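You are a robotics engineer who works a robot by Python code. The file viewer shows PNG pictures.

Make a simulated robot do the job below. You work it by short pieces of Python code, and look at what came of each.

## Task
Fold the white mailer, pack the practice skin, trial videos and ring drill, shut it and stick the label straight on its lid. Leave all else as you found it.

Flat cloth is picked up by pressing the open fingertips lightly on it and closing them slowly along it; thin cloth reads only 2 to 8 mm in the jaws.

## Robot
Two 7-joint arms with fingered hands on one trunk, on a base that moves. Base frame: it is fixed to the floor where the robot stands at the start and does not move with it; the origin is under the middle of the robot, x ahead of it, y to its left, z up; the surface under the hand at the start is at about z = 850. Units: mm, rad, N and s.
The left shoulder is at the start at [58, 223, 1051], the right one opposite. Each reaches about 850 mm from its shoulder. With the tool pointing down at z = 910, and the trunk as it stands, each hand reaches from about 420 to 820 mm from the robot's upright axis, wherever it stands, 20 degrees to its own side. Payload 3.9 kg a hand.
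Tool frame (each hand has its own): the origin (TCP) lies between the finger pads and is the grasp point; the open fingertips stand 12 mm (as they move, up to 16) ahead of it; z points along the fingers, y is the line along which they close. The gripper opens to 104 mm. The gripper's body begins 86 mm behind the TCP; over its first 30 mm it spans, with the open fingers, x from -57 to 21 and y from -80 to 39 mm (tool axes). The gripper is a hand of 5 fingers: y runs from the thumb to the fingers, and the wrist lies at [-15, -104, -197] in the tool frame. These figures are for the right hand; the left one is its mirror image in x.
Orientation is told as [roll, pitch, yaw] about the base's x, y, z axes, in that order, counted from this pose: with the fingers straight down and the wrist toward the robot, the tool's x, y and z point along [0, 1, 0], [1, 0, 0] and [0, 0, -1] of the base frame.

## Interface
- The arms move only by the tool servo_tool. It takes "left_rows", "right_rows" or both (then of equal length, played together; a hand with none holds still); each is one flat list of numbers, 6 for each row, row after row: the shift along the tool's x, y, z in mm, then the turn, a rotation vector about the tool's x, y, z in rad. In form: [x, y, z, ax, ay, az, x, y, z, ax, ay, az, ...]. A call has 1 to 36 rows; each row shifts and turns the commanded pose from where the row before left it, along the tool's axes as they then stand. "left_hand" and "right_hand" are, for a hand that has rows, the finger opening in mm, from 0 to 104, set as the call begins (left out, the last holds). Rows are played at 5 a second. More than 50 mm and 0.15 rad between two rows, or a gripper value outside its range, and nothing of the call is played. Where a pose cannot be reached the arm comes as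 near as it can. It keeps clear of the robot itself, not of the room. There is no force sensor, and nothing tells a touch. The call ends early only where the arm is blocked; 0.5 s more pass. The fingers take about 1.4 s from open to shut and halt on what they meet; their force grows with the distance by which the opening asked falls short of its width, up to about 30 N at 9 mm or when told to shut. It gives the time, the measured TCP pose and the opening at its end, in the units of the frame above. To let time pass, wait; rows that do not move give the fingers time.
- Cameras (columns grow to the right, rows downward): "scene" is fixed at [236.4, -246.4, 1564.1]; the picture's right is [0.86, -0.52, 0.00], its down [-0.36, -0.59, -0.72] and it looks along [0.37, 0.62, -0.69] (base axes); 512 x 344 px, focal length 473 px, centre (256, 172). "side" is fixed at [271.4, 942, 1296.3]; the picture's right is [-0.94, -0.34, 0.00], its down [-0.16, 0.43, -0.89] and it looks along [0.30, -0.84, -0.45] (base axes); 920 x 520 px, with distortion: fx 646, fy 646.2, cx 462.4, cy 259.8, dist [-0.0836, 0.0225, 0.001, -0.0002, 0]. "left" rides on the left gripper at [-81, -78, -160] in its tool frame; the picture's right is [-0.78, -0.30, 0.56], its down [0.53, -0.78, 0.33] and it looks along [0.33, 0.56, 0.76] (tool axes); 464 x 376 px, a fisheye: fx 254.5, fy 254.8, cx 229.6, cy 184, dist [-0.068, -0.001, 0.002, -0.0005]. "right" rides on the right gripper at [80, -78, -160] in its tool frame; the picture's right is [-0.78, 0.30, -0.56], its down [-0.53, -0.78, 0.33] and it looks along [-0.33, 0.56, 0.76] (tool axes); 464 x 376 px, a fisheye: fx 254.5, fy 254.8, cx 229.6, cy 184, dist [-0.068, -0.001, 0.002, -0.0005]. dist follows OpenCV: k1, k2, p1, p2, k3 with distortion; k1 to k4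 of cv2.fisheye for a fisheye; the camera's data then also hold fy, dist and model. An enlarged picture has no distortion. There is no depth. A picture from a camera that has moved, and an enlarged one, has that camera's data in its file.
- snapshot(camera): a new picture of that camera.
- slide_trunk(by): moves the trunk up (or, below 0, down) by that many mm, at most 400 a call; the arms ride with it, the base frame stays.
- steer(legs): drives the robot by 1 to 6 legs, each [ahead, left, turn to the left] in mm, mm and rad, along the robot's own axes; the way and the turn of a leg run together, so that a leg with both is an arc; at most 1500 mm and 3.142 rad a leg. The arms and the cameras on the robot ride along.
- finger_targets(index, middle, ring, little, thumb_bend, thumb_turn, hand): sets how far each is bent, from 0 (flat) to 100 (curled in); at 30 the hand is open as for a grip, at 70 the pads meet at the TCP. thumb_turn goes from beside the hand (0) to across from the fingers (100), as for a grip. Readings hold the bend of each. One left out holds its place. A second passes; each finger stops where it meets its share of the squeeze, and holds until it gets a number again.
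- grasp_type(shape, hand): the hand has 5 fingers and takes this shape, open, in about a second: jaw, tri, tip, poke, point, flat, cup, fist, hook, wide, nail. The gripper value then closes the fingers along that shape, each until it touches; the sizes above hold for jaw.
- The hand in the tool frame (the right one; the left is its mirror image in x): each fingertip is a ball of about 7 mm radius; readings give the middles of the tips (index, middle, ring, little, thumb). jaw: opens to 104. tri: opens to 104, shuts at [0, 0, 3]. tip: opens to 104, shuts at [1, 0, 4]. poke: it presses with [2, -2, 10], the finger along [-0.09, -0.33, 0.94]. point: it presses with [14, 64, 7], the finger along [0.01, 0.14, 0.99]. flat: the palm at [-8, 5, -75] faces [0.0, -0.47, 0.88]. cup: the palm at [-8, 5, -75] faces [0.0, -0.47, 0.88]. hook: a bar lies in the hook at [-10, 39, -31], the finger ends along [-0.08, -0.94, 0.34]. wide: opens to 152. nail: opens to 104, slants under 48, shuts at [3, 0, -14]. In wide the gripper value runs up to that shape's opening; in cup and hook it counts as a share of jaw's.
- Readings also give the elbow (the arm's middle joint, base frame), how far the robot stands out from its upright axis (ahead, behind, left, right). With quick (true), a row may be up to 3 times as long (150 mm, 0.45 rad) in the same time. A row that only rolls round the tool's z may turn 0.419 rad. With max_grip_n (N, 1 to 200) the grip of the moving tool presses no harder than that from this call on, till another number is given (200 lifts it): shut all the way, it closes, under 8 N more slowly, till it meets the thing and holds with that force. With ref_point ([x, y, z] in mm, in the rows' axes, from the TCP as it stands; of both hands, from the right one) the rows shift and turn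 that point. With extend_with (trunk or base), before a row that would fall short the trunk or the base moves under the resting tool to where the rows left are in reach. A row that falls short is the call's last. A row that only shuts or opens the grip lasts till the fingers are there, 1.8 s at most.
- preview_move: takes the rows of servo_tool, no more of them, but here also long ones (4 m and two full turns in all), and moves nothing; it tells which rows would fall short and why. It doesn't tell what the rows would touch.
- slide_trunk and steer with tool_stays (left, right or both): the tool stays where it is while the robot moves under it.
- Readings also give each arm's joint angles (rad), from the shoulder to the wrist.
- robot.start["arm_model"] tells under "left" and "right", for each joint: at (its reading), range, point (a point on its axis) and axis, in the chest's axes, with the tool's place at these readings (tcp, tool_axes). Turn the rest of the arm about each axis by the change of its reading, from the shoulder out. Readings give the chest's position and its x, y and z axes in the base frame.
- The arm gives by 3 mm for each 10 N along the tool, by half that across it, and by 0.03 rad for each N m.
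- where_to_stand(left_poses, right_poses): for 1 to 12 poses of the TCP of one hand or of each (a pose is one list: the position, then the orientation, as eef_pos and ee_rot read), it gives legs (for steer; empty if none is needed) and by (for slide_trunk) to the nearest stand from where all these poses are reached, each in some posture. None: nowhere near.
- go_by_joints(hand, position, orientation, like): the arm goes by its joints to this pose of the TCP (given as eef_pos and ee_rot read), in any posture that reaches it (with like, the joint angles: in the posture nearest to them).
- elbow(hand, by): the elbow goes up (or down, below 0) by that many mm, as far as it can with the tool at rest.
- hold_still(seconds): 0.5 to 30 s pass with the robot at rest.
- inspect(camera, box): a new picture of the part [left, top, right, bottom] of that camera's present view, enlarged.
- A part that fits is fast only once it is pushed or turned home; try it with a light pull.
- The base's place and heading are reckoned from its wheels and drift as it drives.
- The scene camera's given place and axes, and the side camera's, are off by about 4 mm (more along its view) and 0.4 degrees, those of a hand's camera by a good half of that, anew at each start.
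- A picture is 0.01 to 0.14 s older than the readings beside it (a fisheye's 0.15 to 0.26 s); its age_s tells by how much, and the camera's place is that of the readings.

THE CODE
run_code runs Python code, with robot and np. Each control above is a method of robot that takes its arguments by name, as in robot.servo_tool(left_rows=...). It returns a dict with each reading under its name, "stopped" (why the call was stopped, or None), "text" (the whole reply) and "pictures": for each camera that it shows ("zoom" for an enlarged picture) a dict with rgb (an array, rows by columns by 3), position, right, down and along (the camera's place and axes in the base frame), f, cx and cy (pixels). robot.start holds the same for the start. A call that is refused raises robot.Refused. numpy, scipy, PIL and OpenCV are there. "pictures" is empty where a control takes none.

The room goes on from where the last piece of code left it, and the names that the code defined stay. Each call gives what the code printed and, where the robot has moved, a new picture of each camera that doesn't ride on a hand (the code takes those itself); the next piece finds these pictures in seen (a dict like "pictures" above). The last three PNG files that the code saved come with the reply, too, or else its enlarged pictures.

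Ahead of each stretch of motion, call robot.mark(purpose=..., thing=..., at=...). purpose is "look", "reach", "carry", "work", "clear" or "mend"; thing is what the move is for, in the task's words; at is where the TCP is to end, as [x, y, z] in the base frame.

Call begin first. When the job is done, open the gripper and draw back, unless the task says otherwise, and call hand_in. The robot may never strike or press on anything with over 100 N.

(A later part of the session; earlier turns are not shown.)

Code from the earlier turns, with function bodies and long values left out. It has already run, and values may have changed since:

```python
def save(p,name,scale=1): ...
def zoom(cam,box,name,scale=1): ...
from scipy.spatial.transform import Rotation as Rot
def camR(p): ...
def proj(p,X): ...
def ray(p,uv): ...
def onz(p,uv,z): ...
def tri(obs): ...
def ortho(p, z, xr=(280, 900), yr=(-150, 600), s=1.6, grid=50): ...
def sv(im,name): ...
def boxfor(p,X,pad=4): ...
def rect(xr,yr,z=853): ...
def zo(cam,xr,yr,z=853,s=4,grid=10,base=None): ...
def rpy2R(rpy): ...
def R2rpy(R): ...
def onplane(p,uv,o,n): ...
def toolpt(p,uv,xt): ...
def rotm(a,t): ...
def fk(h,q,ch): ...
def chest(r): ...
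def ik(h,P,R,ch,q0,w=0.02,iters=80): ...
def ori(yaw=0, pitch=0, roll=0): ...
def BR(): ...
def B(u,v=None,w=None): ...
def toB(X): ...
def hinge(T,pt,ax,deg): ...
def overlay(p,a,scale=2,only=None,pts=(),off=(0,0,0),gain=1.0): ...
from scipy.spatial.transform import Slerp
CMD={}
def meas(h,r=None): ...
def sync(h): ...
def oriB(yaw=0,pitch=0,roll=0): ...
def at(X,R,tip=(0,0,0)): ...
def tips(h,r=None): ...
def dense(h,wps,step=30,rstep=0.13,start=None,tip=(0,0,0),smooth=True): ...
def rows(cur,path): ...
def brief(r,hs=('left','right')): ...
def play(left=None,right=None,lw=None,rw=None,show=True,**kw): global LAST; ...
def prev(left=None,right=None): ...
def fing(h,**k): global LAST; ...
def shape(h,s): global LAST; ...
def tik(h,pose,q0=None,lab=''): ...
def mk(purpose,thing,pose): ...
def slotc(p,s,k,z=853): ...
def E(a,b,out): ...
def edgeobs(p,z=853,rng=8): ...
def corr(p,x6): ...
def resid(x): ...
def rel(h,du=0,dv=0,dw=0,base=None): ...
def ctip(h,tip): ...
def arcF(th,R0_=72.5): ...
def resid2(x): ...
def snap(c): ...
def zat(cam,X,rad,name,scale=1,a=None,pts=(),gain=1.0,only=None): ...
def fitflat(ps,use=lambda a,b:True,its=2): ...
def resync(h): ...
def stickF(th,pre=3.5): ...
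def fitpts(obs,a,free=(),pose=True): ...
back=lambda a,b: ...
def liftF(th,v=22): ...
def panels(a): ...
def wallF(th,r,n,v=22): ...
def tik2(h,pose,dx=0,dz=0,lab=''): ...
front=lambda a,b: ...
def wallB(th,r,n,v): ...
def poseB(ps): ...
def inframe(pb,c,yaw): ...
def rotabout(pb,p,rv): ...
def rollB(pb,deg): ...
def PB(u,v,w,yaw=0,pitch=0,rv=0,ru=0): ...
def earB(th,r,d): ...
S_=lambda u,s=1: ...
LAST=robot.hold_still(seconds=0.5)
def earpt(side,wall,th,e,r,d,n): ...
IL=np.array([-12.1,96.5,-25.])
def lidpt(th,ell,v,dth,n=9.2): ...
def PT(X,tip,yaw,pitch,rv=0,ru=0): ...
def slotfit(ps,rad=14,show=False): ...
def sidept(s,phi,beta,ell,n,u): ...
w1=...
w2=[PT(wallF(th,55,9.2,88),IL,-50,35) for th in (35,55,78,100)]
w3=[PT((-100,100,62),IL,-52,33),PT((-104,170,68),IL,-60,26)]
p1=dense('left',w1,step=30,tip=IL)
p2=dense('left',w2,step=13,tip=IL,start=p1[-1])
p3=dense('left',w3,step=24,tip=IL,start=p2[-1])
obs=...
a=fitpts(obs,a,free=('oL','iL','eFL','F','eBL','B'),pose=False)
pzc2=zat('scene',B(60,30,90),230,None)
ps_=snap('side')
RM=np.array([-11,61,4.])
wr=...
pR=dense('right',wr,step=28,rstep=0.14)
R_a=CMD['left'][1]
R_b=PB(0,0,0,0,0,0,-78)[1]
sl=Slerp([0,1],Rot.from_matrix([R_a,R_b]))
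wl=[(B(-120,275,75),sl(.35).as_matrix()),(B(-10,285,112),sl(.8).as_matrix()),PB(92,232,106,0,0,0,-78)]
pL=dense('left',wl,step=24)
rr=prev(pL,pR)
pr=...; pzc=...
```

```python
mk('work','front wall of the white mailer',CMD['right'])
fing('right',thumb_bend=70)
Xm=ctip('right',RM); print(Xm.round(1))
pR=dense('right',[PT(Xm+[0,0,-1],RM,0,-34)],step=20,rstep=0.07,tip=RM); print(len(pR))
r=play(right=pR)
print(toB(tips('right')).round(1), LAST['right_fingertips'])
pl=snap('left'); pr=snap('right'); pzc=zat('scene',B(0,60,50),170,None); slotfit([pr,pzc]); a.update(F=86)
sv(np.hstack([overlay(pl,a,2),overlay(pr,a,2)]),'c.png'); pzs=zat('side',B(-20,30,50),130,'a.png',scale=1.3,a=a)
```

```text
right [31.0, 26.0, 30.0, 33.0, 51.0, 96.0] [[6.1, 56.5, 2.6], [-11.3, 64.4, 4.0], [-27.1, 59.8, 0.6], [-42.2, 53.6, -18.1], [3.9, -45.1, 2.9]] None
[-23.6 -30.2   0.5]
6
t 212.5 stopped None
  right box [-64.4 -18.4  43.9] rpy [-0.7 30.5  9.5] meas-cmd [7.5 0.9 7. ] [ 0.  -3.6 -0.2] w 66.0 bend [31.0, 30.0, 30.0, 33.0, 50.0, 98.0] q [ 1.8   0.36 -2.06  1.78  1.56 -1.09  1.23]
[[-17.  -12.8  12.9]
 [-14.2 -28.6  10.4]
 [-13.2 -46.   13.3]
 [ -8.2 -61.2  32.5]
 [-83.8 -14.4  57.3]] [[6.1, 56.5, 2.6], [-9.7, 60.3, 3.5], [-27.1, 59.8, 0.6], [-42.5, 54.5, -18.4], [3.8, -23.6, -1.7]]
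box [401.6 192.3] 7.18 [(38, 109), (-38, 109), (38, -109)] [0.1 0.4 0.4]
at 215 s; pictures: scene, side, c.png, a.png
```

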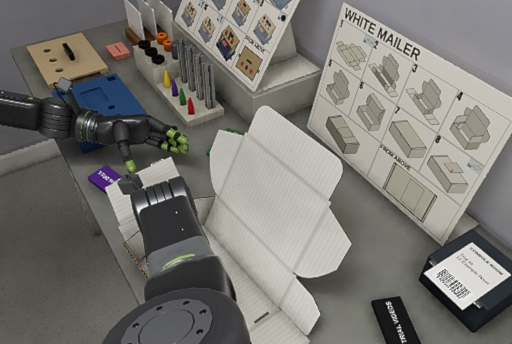

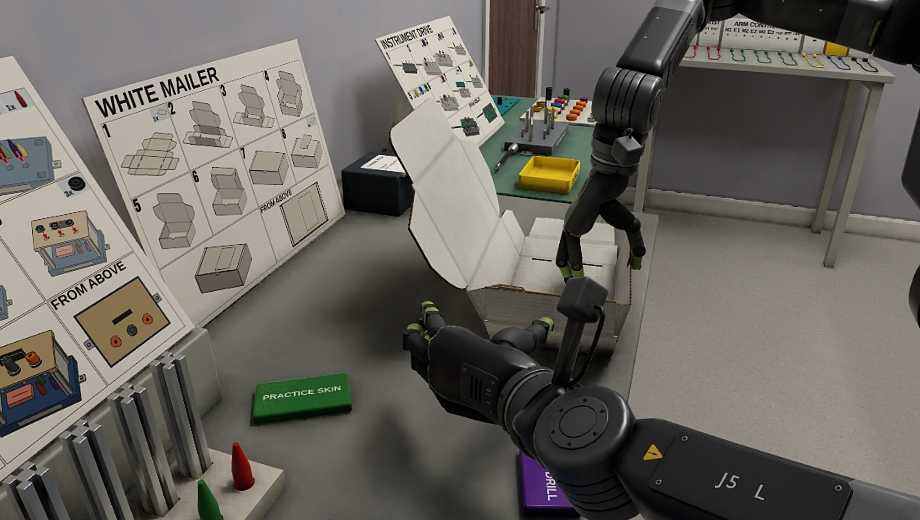

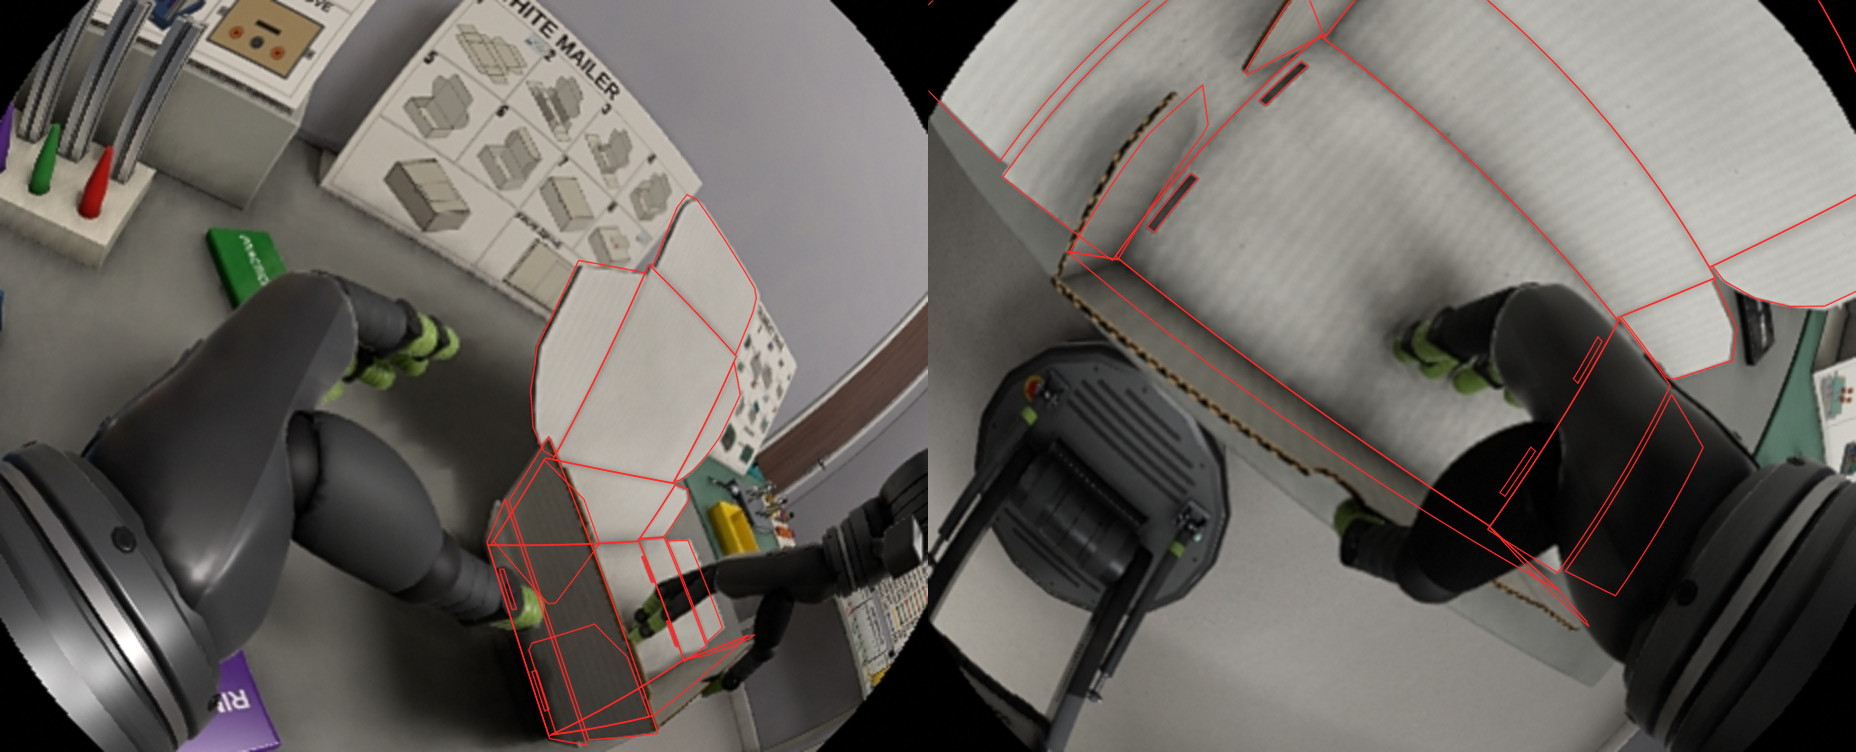

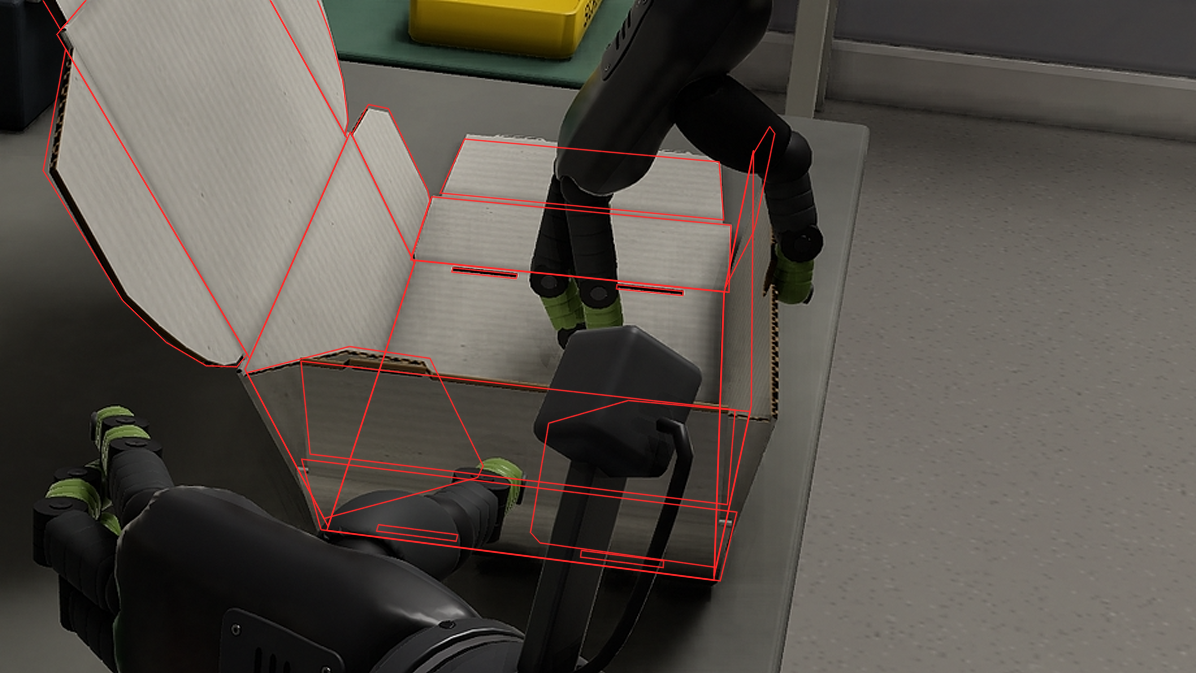

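```python
fing('right',thumb_bend=67)
LAST=robot.hold_still(seconds=0.5); print(LAST['right_bend'],LAST['right_fingertips'][4])
pr=snap('right'); pzs=zat('side',B(-20,30,50),130,None); pzc=zat('scene',B(0,-20,30),170,None); slotfit([pr,pzc,pzs])
print(toB(tips('right')).round(1))
sv(overlay(pr,a,2),'c.png'); sv(overlay(pzs,a,1.3),'a.png')
```

```text
right [31.0, 30.0, 30.0, 33.0, 64.0, 98.0] [[6.1, 56.5, 2.6], [-10.3, 58.8, 4.6], [-27.1, 59.8, 0.6], [-42.5, 54.5, -18.4], [4.2, -19.1, 4.4]] None
[31.0, 30.0, 30.0, 33.0, 64.0, 98.0] [4.2, -19.1, 4.4]
box [402.2 190.9] 6.91 [(38, 109), (-38, 109), (38, -109), (38, -109), (-38, -109)] [0.7 0.8 1.2 1.1 1.3]
[[-27.2 -11.2  14.3]
 [-25.4 -27.6  11.5]
 [-21.6 -44.2  14.6]
 [-15.6 -59.2  33.7]
 [-92.9 -16.5  51.6]]
at 220 s; pictures: scene, side, c.png, a.png
```

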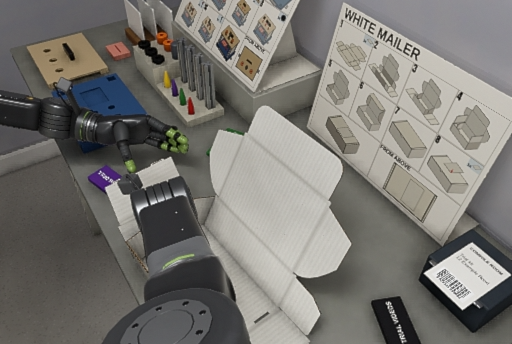

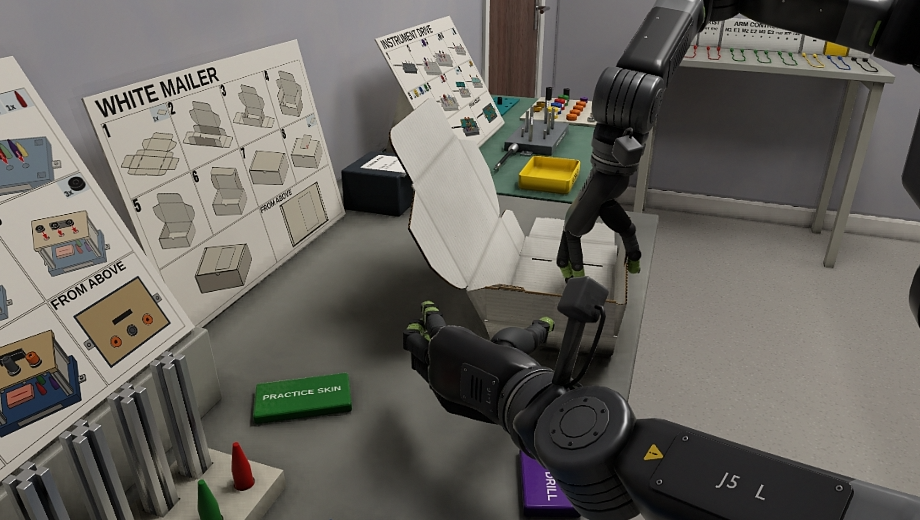

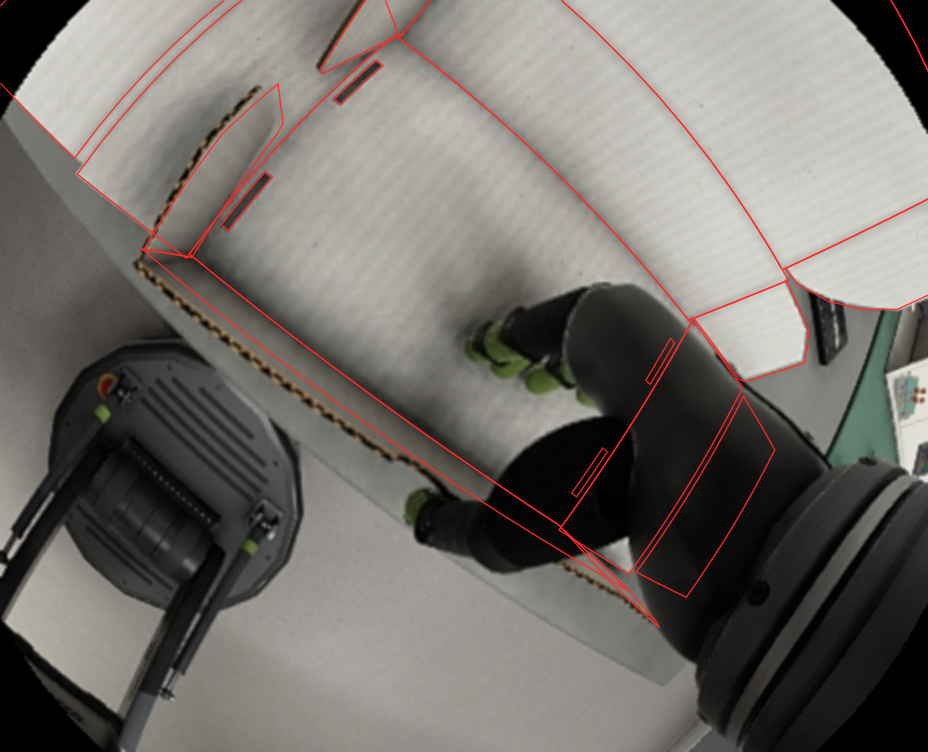

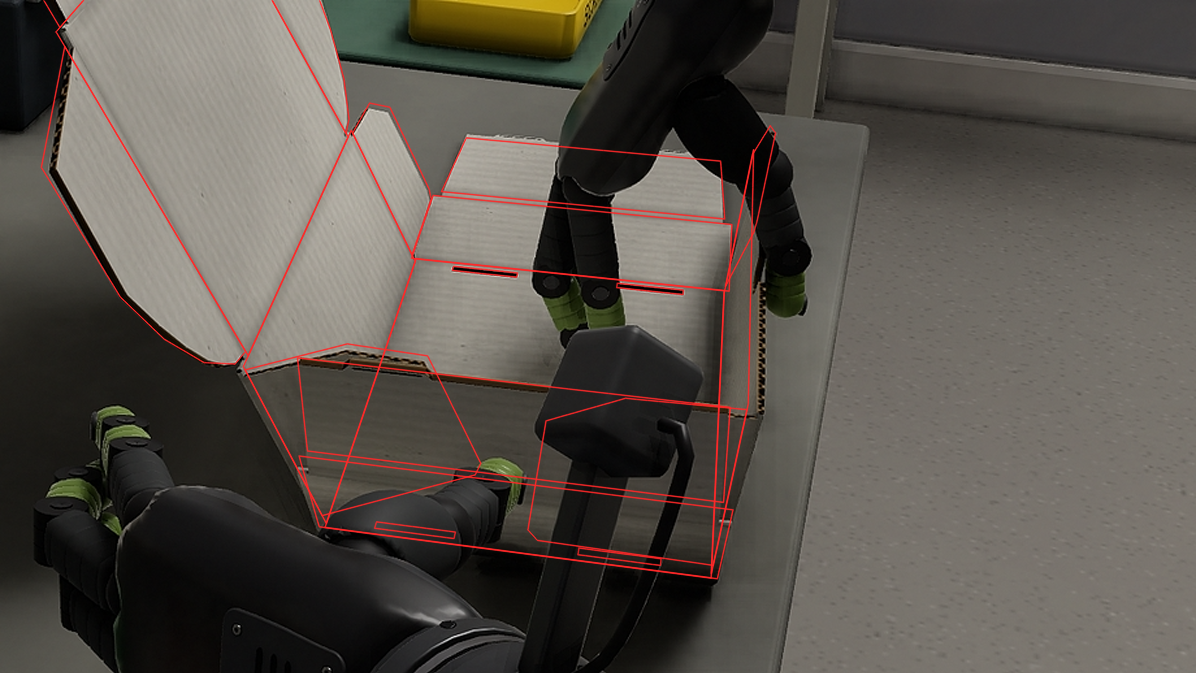

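```python
fing('right',thumb_bend=72)
print(toB(CMD['left'][0]).round(1))
HS=lambda u,v,w,t=12: PB(u,v,w,0,0,0,-(90-t))
p1=dense('left',[HS(94,200,104),(*HS(94,130,104),14)],step=22)
mk('work','left side wall of the white mailer',p1[-1])
play(left=p1,show=False)
p2=dense('left',[HS(51,120,104)],step=7)
mk('work','back wall of the white mailer',p2[-1])
r=play(left=p2,lw=52); brief(r,['right'])
for h in ('left','right'): print(h, toB(tips(h)).round(1))
pl=snap('left'); pr=snap('right'); pzc=zat('scene',B(0,-20,30),170,None); slotfit([pr,pzc]); a.update(F=87,B=86,oL=85,iL=15,eFL=90,eBL=90,lid=0)
sv(np.hstack([overlay(pl,a,2),overlay(pr,a,2)]),'c.png'); pzs=zat('side',B(10,90,60),130,'a.png',scale=1.3,a=a)
```

```text
right [31.0, 30.0, 30.0, 33.0, 77.0, 99.0] [[6.1, 56.5, 2.6], [-9.5, 60.2, 3.3], [-27.1, 59.8, 0.6], [-42.5, 54.5, -18.4], [5.7, -3.4, 1.3]] None
[ 57.3 237.3 106. ]
t 227.5 stopped None
  left box [ 53.6 121.2 101.9] rpy [-78.    0.2   7.7] meas-cmd [ 2.6  1.2 -2.1] [-0.1  0.2  0.8] w 31.8 bend [59.0, 59.0, 60.0, 61.0, 60.0, 100.0] q [ 0.7   0.97 -1.1   1.82 -0.12  0.    2.6 ]
t 227.5 stopped None
  right box [-75.1 -20.   45. ] rpy [-0.4 30.8  9.8] meas-cmd [5.1 1.3 8.1] [ 0.2 -3.2 -0. ] w 45.1 bend [31.0, 30.0, 30.0, 33.0, 77.0, 99.0] q [ 1.8   0.36 -2.06  1.78  1.56 -1.09  1.23]
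left [[ 76.2 117.4 107.1]
 [ 75.9 121.   90.4]
 [ 74.  126.   74.3]
 [ 75.4 142.3  62. ]
 [ 39.  119.4 102.3]]
right [[-28.3 -11.5  13.8]
 [-26.1 -27.1  11.4]
 [-22.6 -44.5  14. ]
 [-16.6 -59.4  33.1]
 [-78.9 -14.5  45.6]]
box [401.9 192.5] 7.18 [(38, 109), (38, -109)] [0.5 0.5]
at 228 s; pictures: scene, side, c.png, a.png
```

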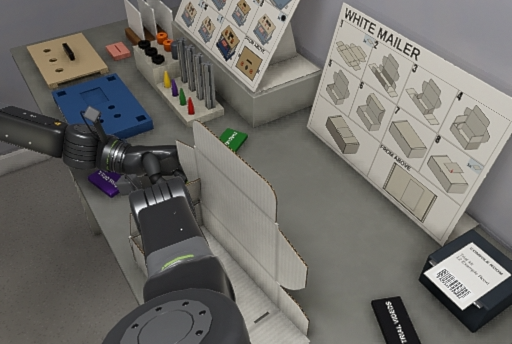

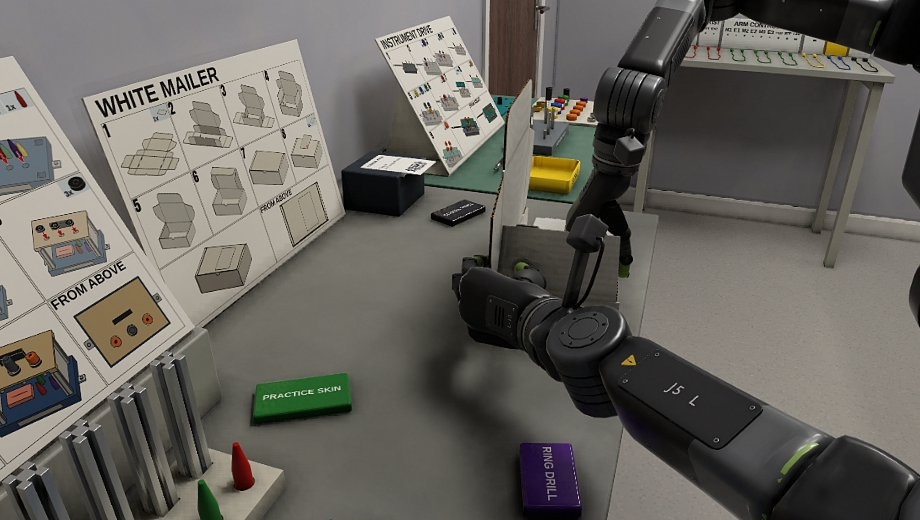

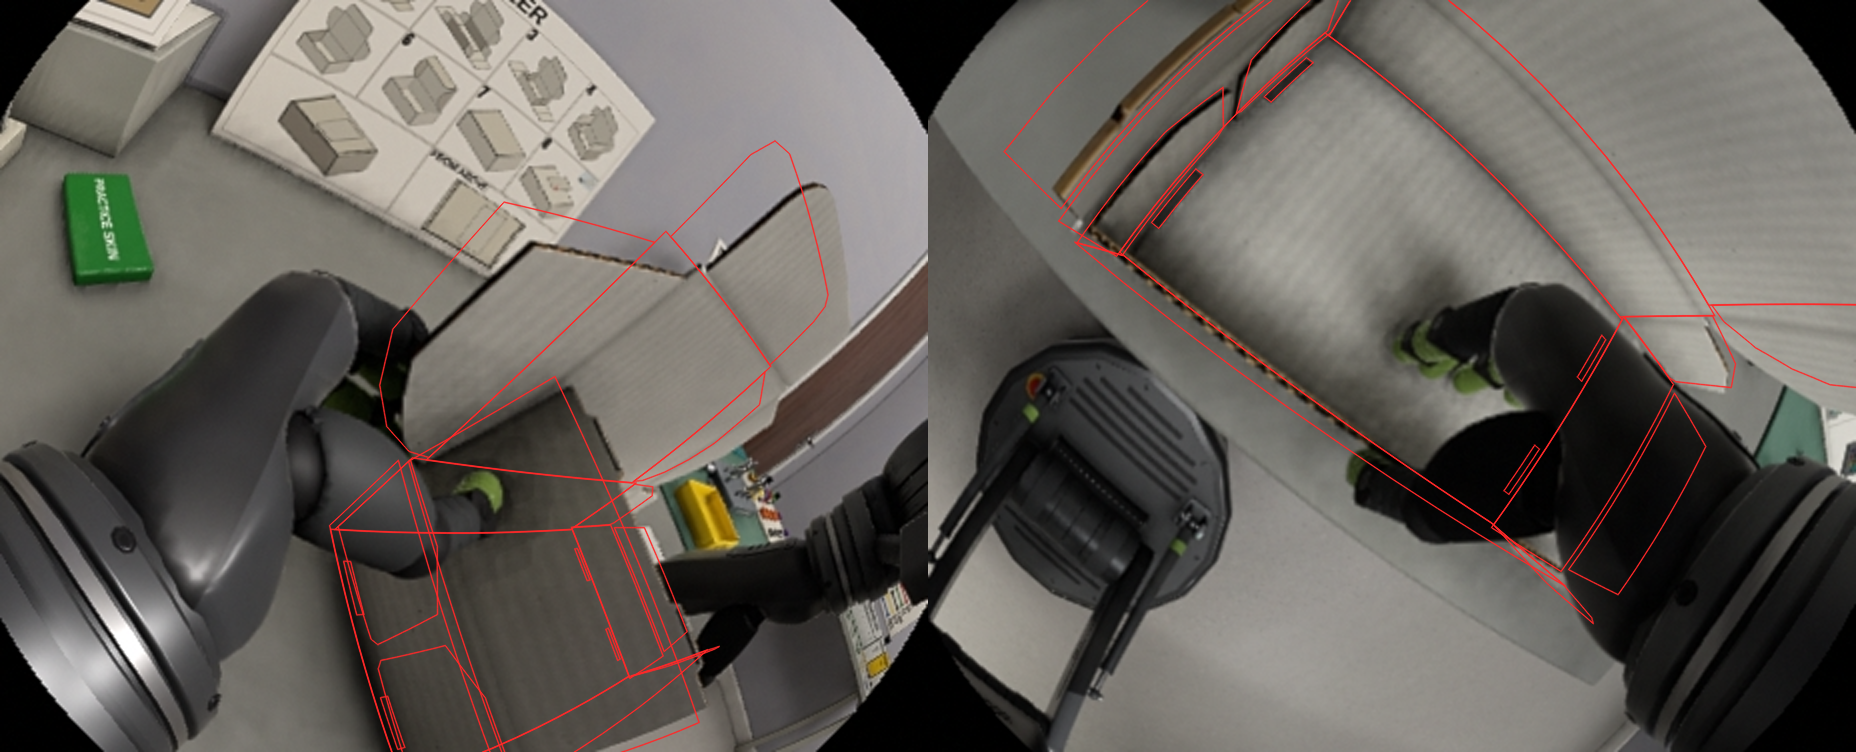

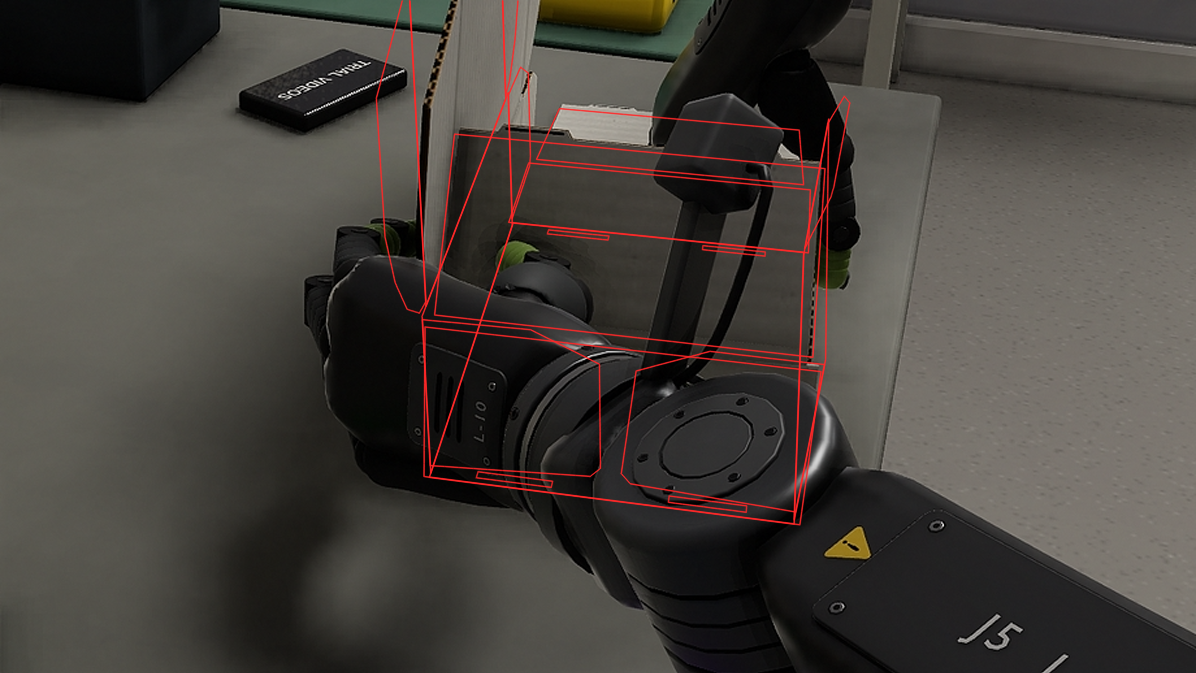

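```python
mk('work','left inner wall of the white mailer',HS(54,76,90))
fing('left',index=54,middle=54,ring=54,little=54,thumb_bend=57)
fing('right',thumb_bend=70)
print(toB(tips('left')).round(1),toB(tips('right'))[4].round(1))
p=dense('left',[HS(52,109,116),HS(52,90,109),HS(52,76,91)],step=8); print(len(p))
r=play(left=p); brief(r,['right'])
for h in ('left','right'): print(h, toB(tips(h)).round(1))
pl=snap('left'); pr=snap('right'); pzc=zat('scene',B(0,-20,30),170,None); slotfit([pr,pzc]); a.update(F=88,B=86,oL=90,iL=80)
sv(np.hstack([overlay(pl,a,2),overlay(pr,a,2)]),'c.png'); pzs=zat('side',B(10,90,60),110,'a.png',scale=1.3,a=a)
```

```text
left [55.0, 55.0, 54.0, 54.0, 53.0, 100.0] [[-6.2, 26.8, 2.7], [10.4, 27.3, 3.4], [28.8, 28.8, 0.4], [42.8, 29.3, -12.4], [-0.2, -27.0, 2.2]] None
right [33.0, 29.0, 30.0, 33.0, 79.0, 98.0] [[6.1, 56.5, 2.6], [-9.9, 61.4, 3.3], [-27.1, 59.8, 0.6], [-42.5, 54.5, -18.4], [6.9, 0.2, 0.5]] None
[[ 81.3 114.6 109.5]
 [ 80.6 116.4  93. ]
 [ 81.5 123.4  75.9]
 [ 81.9 138.8  64.9]
 [ 25.8 116.4 103.3]] [-79.5 -14.3  43.8]
8
t 232.5 stopped None
  left box [54.5 77.6 91.4] rpy [-78.3   0.4   7.4] meas-cmd [2.5 1.6 0.4] [-0.3  0.4  0.2] w 40.1 bend [55.0, 55.0, 54.0, 54.0, 52.0, 100.0] q [ 0.71  0.86 -1.12  1.79 -0.12 -0.07  2.56]
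t 232.5 stopped None
  right box [-73.8 -23.1  42.1] rpy [-0.6 31.6  9.6] meas-cmd [ 6.4 -0.7  5.2] [-0.1 -2.5 -0.1] w 68.0 bend [33.0, 33.0, 30.0, 33.0, 65.0, 98.0] q [ 1.79  0.36 -2.06  1.77  1.58 -1.1   1.22]
left [[82.2 73.7 96.5]
 [81.2 76.8 79.9]
 [83.1 83.2 62.9]
 [83.5 98.6 51.8]
 [26.4 74.6 93.4]]
right [[-27.3 -15.1  10.3]
 [-28.2 -32.   10. ]
 [-21.9 -48.   10.5]
 [-15.7 -63.   29.6]
 [-99.2 -21.3  50.6]]
too few slots [((38, -109), (np.float64(30.975881261595546), np.float64(-115.87940630797773)))]
at 233 s; pictures: scene, side, c.png, a.png
```

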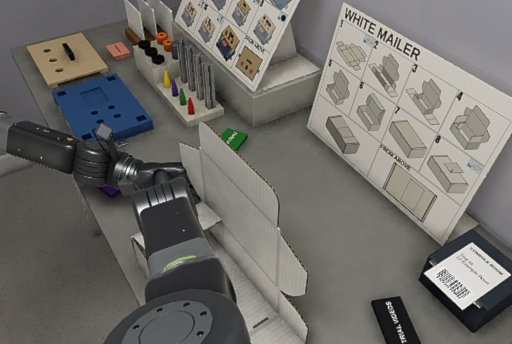

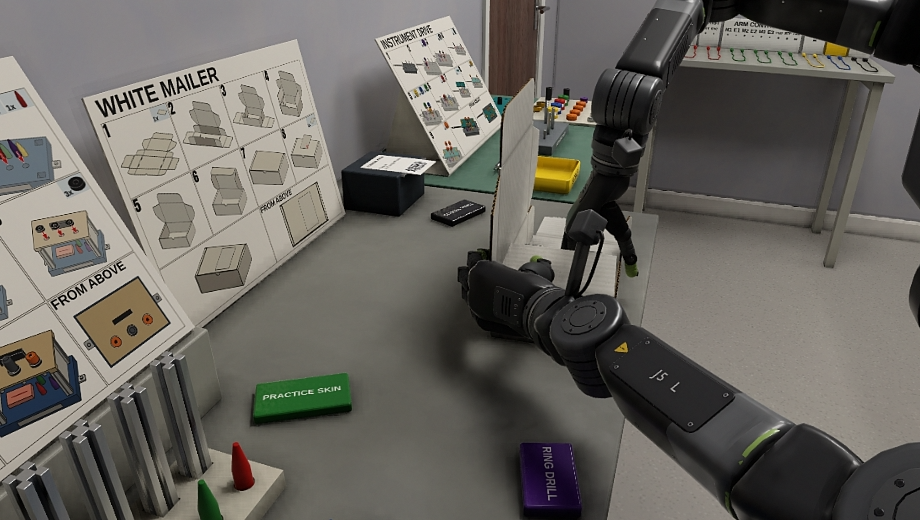

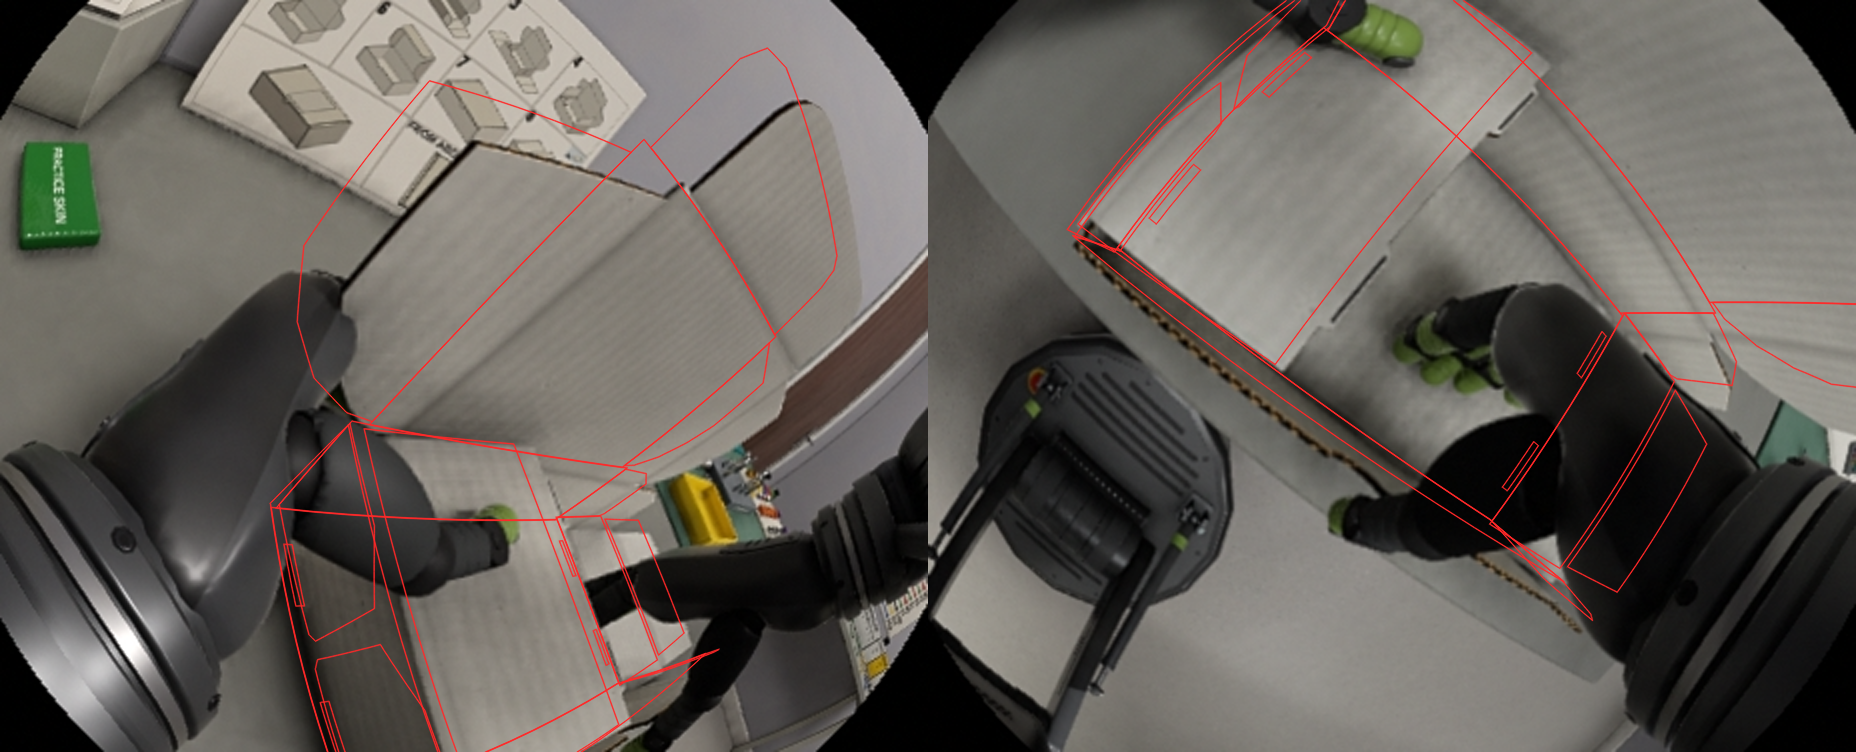

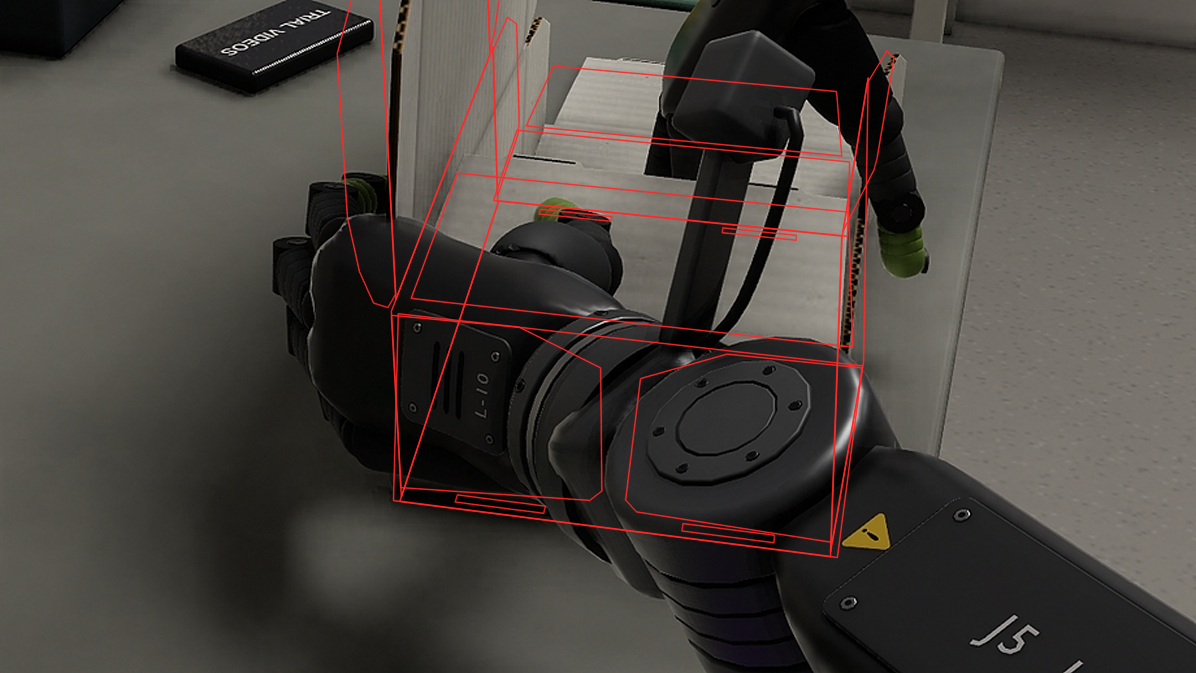

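```python
pzc=zat('scene',B(40,-100,30),110,'b.png',scale=1.6,a=a)
pzr=zat('right',B(-60,100,70),45,'c.png',scale=1.4,gain=1.3)
pz2=zat('side',B(0,-150,20),110,'a.png',scale=1.3,a=a)
```

```text
at 233 s; pictures: b.png, c.png, a.png
```

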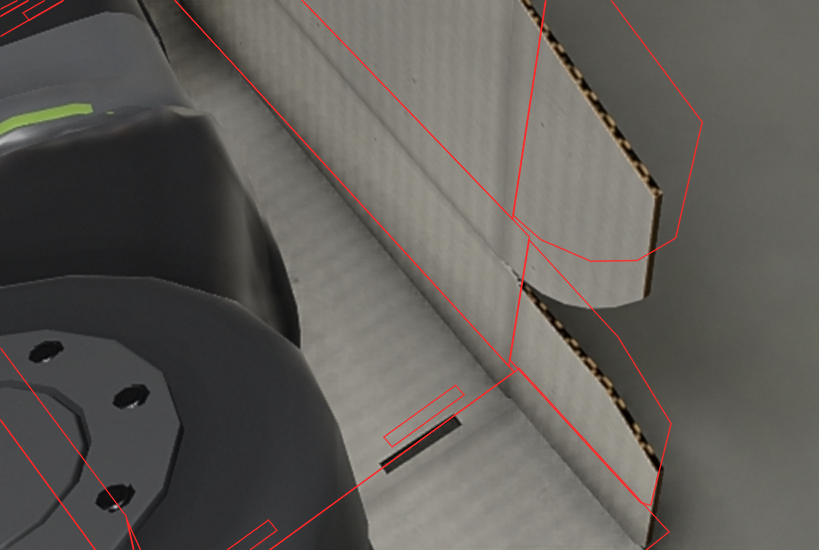

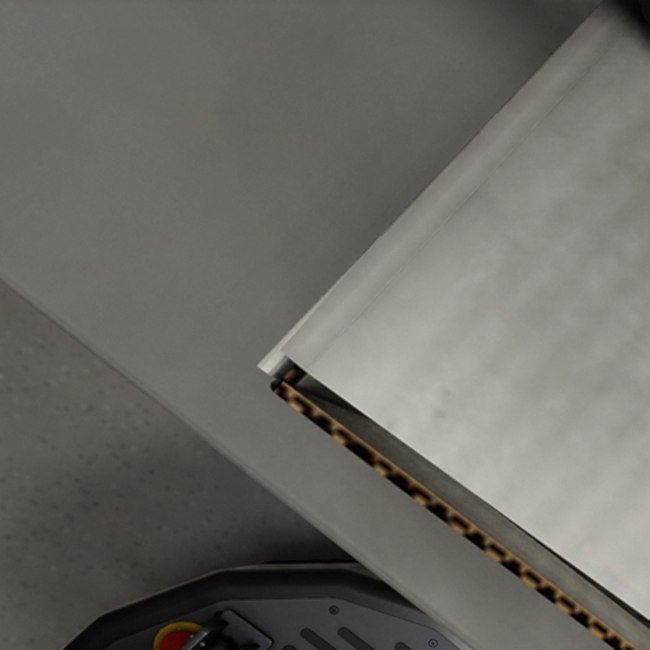

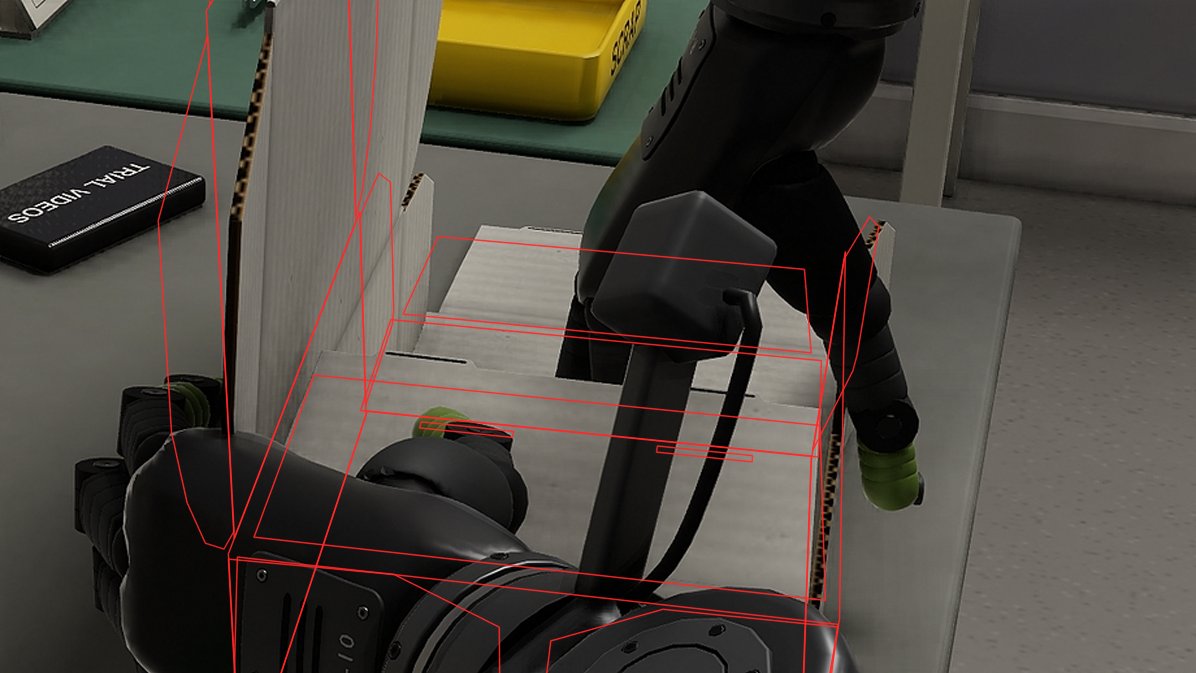

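```python
obs=[(pzc,np.array([458,420])/1.6,None,S_(53,-1)),(pzc,np.array([383,468])/1.6,None,S_(23,-1)),(pz2,np.array([481,226])/1.3,'iR',2),(pz2,np.array([426,313])/1.3,'oR',2),
(pzr,np.array([259,366])/1.4,None,(-72.9,117.5,75)),(pzr,np.array([280,381])/1.4,'F',2),(pr,np.array([1281-928,371])/2,'iL',1),(pr,np.array([1549-928,67])/2,'iL',2),(pl,np.array([541,449])/2,'iL',2),(pz2,np.array([322,351])/1.3,'iL',2),
(pzc,np.array([519,283])/1.6,'B',1),(pz2,np.array([417,174])/1.3,'eBR',3),(pzc,np.array([660,468])/1.6,'eBR',3),(pz2,np.array([882,221])/1.3,'eFR',3),(pr,np.array([1578-928,628])/2,'eFR',3),(pl,np.array([682,184])/2,'lid',2)]
a.update(eBR=0,eFR=-11)
a=fitpts(obs,a,free=('F','B','iL','eBR','eFR','lid'))
for h in ('left','right'): print(h, toB(tips(h)).round(1))
sv(np.hstack([overlay(pl,a,2),overlay(pr,a,2)]),'c.png'); sv(overlay(pz2,a,1.3),'a.png')
```

```text
box [399.6 186.4] 4.58 {'F': np.float64(88.7), 'B': np.float64(89.7), 'iL': np.float64(76.7), 'eBR': np.float64(-4.1), 'eFR': np.float64(-6.3), 'lid': np.float64(1.0)} [0.4 1.1 2.  0.5 1.6 0.4 0.8 1.4 4.6 0.5 1.4 2.1 2.3 4.  6.9 1.4]
left [[ 81.5  83.2  96.5]
 [ 80.4  86.3  79.9]
 [ 82.   92.8  62.9]
 [ 81.7 108.2  51.8]
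 [ 25.8  81.6  93.4]]
right [[-23.9 -10.4  10.3]
 [-23.9 -27.4  10. ]
 [-16.9 -43.1  10.5]
 [-10.1 -57.8  29.6]
 [-95.4 -19.9  50.6]]
at 233 s; pictures: c.png, a.png
```

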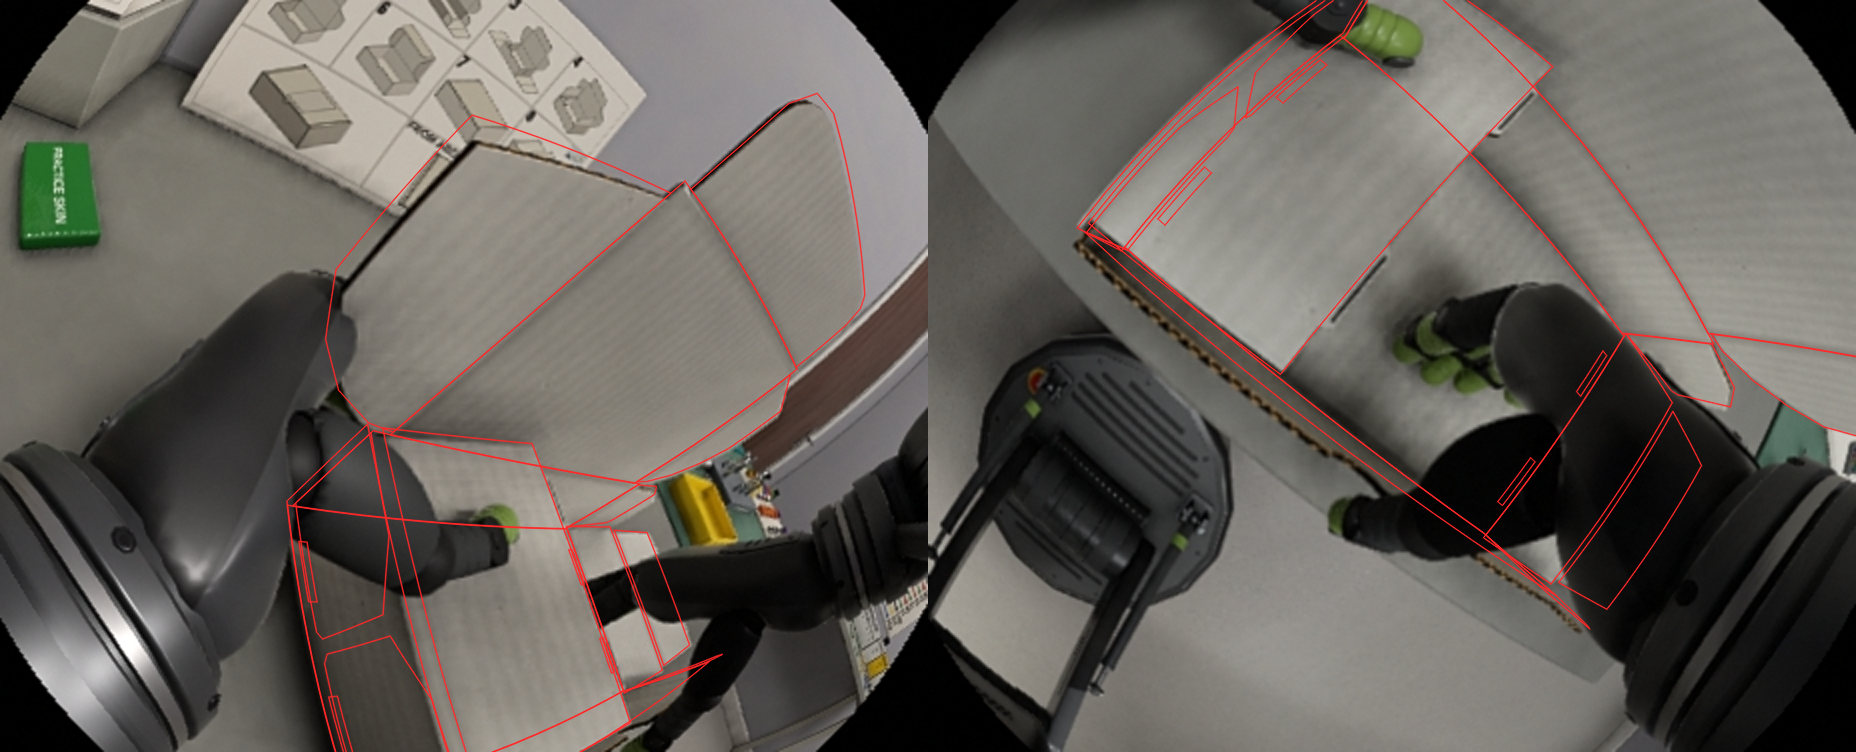

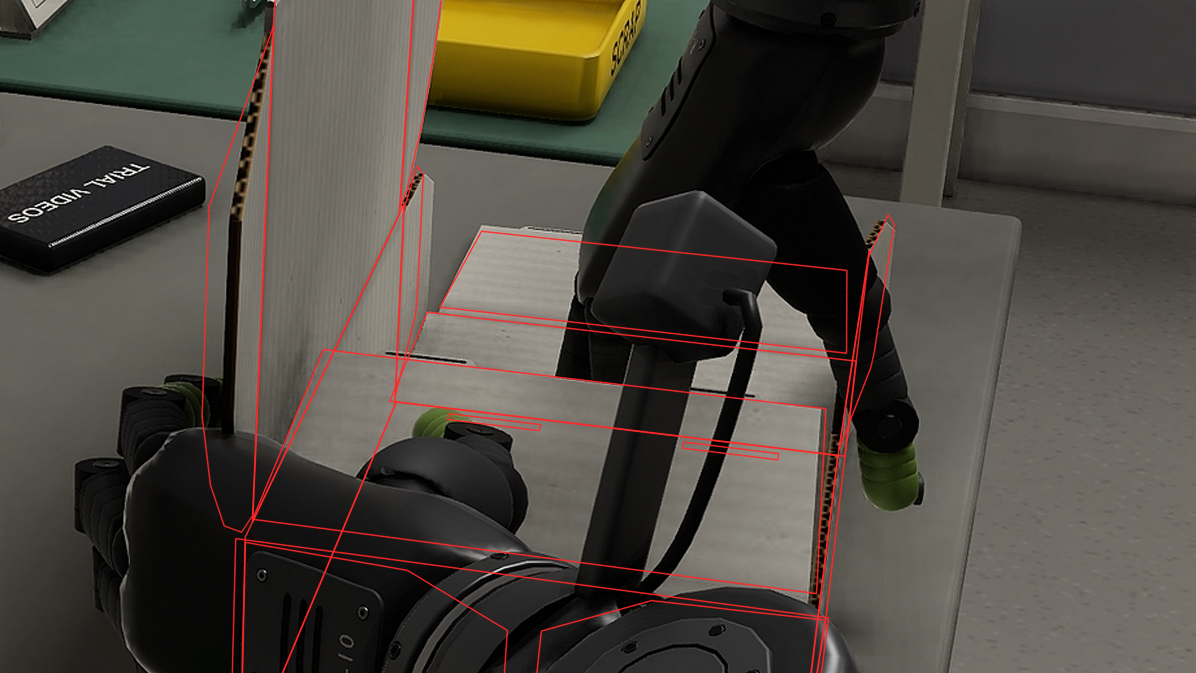

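```python
pL=dense('left',[rel('left',1.5,-5,-5)],step=4)
Xm=ctip('right',RM); print(Xm.round(1))
pR=[CMD['right']]+dense('right',[PT((-27,-27,45),RM,3,-32),PT((-28,-25,92),RM,14,-24)],step=22,tip=RM)
mk('reach','left inner wall of the white mailer',PT(sidept(1,90,88,52,9.2,-28),RM,90,0))
r=play(pL,pR)
fing('right',thumb_bend=85,index=30,middle=30,ring=30,little=30)
w=[PT((-30,10,122),RM,55,-10),PT((-30,56,116),RM,90,0),(*PT(sidept(1,90,92,52,9.2,-30),RM,90,0),10)]
pR=dense('right',w,step=24,rstep=0.14,tip=RM); print(len(pR))
r=play(right=pR); brief(r,['left'])
for h in ('left','right'): print(h, toB(tips(h)).round(1))
pl=snap('left'); pr=snap('right'); pzc=zat('scene',B(20,0,40),190,None); a.update(iL=90); slotfit([pr,pzc])
sv(np.hstack([overlay(pl,a,2),overlay(pr,a,2)]),'c.png'); pzs=zat('side',B(10,90,60),110,'a.png',scale=1.3,a=a)
```

```text
[-27.2 -26.5  -0.5]
t 235.0 stopped None
  left box [55.3 78.9 86.1] rpy [-78.2   0.4   7.4] meas-cmd [ 2.5 -0.3  0.1] [-0.2  0.4  0.2] w 40.7 bend [55.0, 55.0, 54.0, 54.0, 52.0, 99.0] q [ 0.71  0.84 -1.13  1.78 -0.12 -0.08  2.55]
  right box [-83.2 -26.2 121.6] rpy [-0.4 23.4 18.7] meas-cmd [-0.   1.2  1.1] [-0.1 -0.7  0.3] w 50.9 bend [33.0, 30.0, 30.0, 33.0, 72.0, 99.0] q [ 1.98  0.47 -1.99  1.99  1.56 -1.12  1.17]
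right [33.0, 30.0, 30.0, 30.0, 98.0, 81.0] [[6.1, 56.5, 2.6], [-10.9, 58.9, 2.9], [-27.1, 59.8, 0.6], [-42.9, 56.8, -18.3], [6.7, 17.9, -10.1]] None
15
t 239.8 stopped None
  right box [-41.6  -2.4  89.7] rpy [-0.7 -0.3 94.5] meas-cmd [-0.6 -0.1 -0. ] [ 0.3 -0.7 -0.1] w 26.8 bend [33.0, 30.0, 30.0, 30.0, 97.0, 83.0] q [ 1.64  0.61 -1.76  1.76  1.96 -0.84 -0.69]
t 239.8 stopped None
  left box [57.  77.3 84.3] rpy [-78.1   0.4   7.4] meas-cmd [ 4.3 -1.8 -1.7] [-0.1  0.4  0.3] w 40.7 bend [55.0, 55.0, 54.0, 54.0, 51.0, 100.0] q [ 0.72  0.84 -1.13  1.8  -0.12 -0.09  2.56]
left [[84.8 74.6 89.4]
 [83.8 77.8 72.8]
 [85.3 84.3 55.8]
 [85.  99.7 44.8]
 [29.2 74.2 84.9]]
right [[-47.6  54.2  87.3]
 [-31.   56.8  87.1]
 [-14.4  57.4  89.7]
 [  1.1  54.3 108.8]
 [-45.4  15.  100.5]]
box [400.3 179. ] 3.74 [(38, -109), (-38, -109)] [0.4 0.4]
at 240 s; pictures: scene, side, c.png, a.png
```

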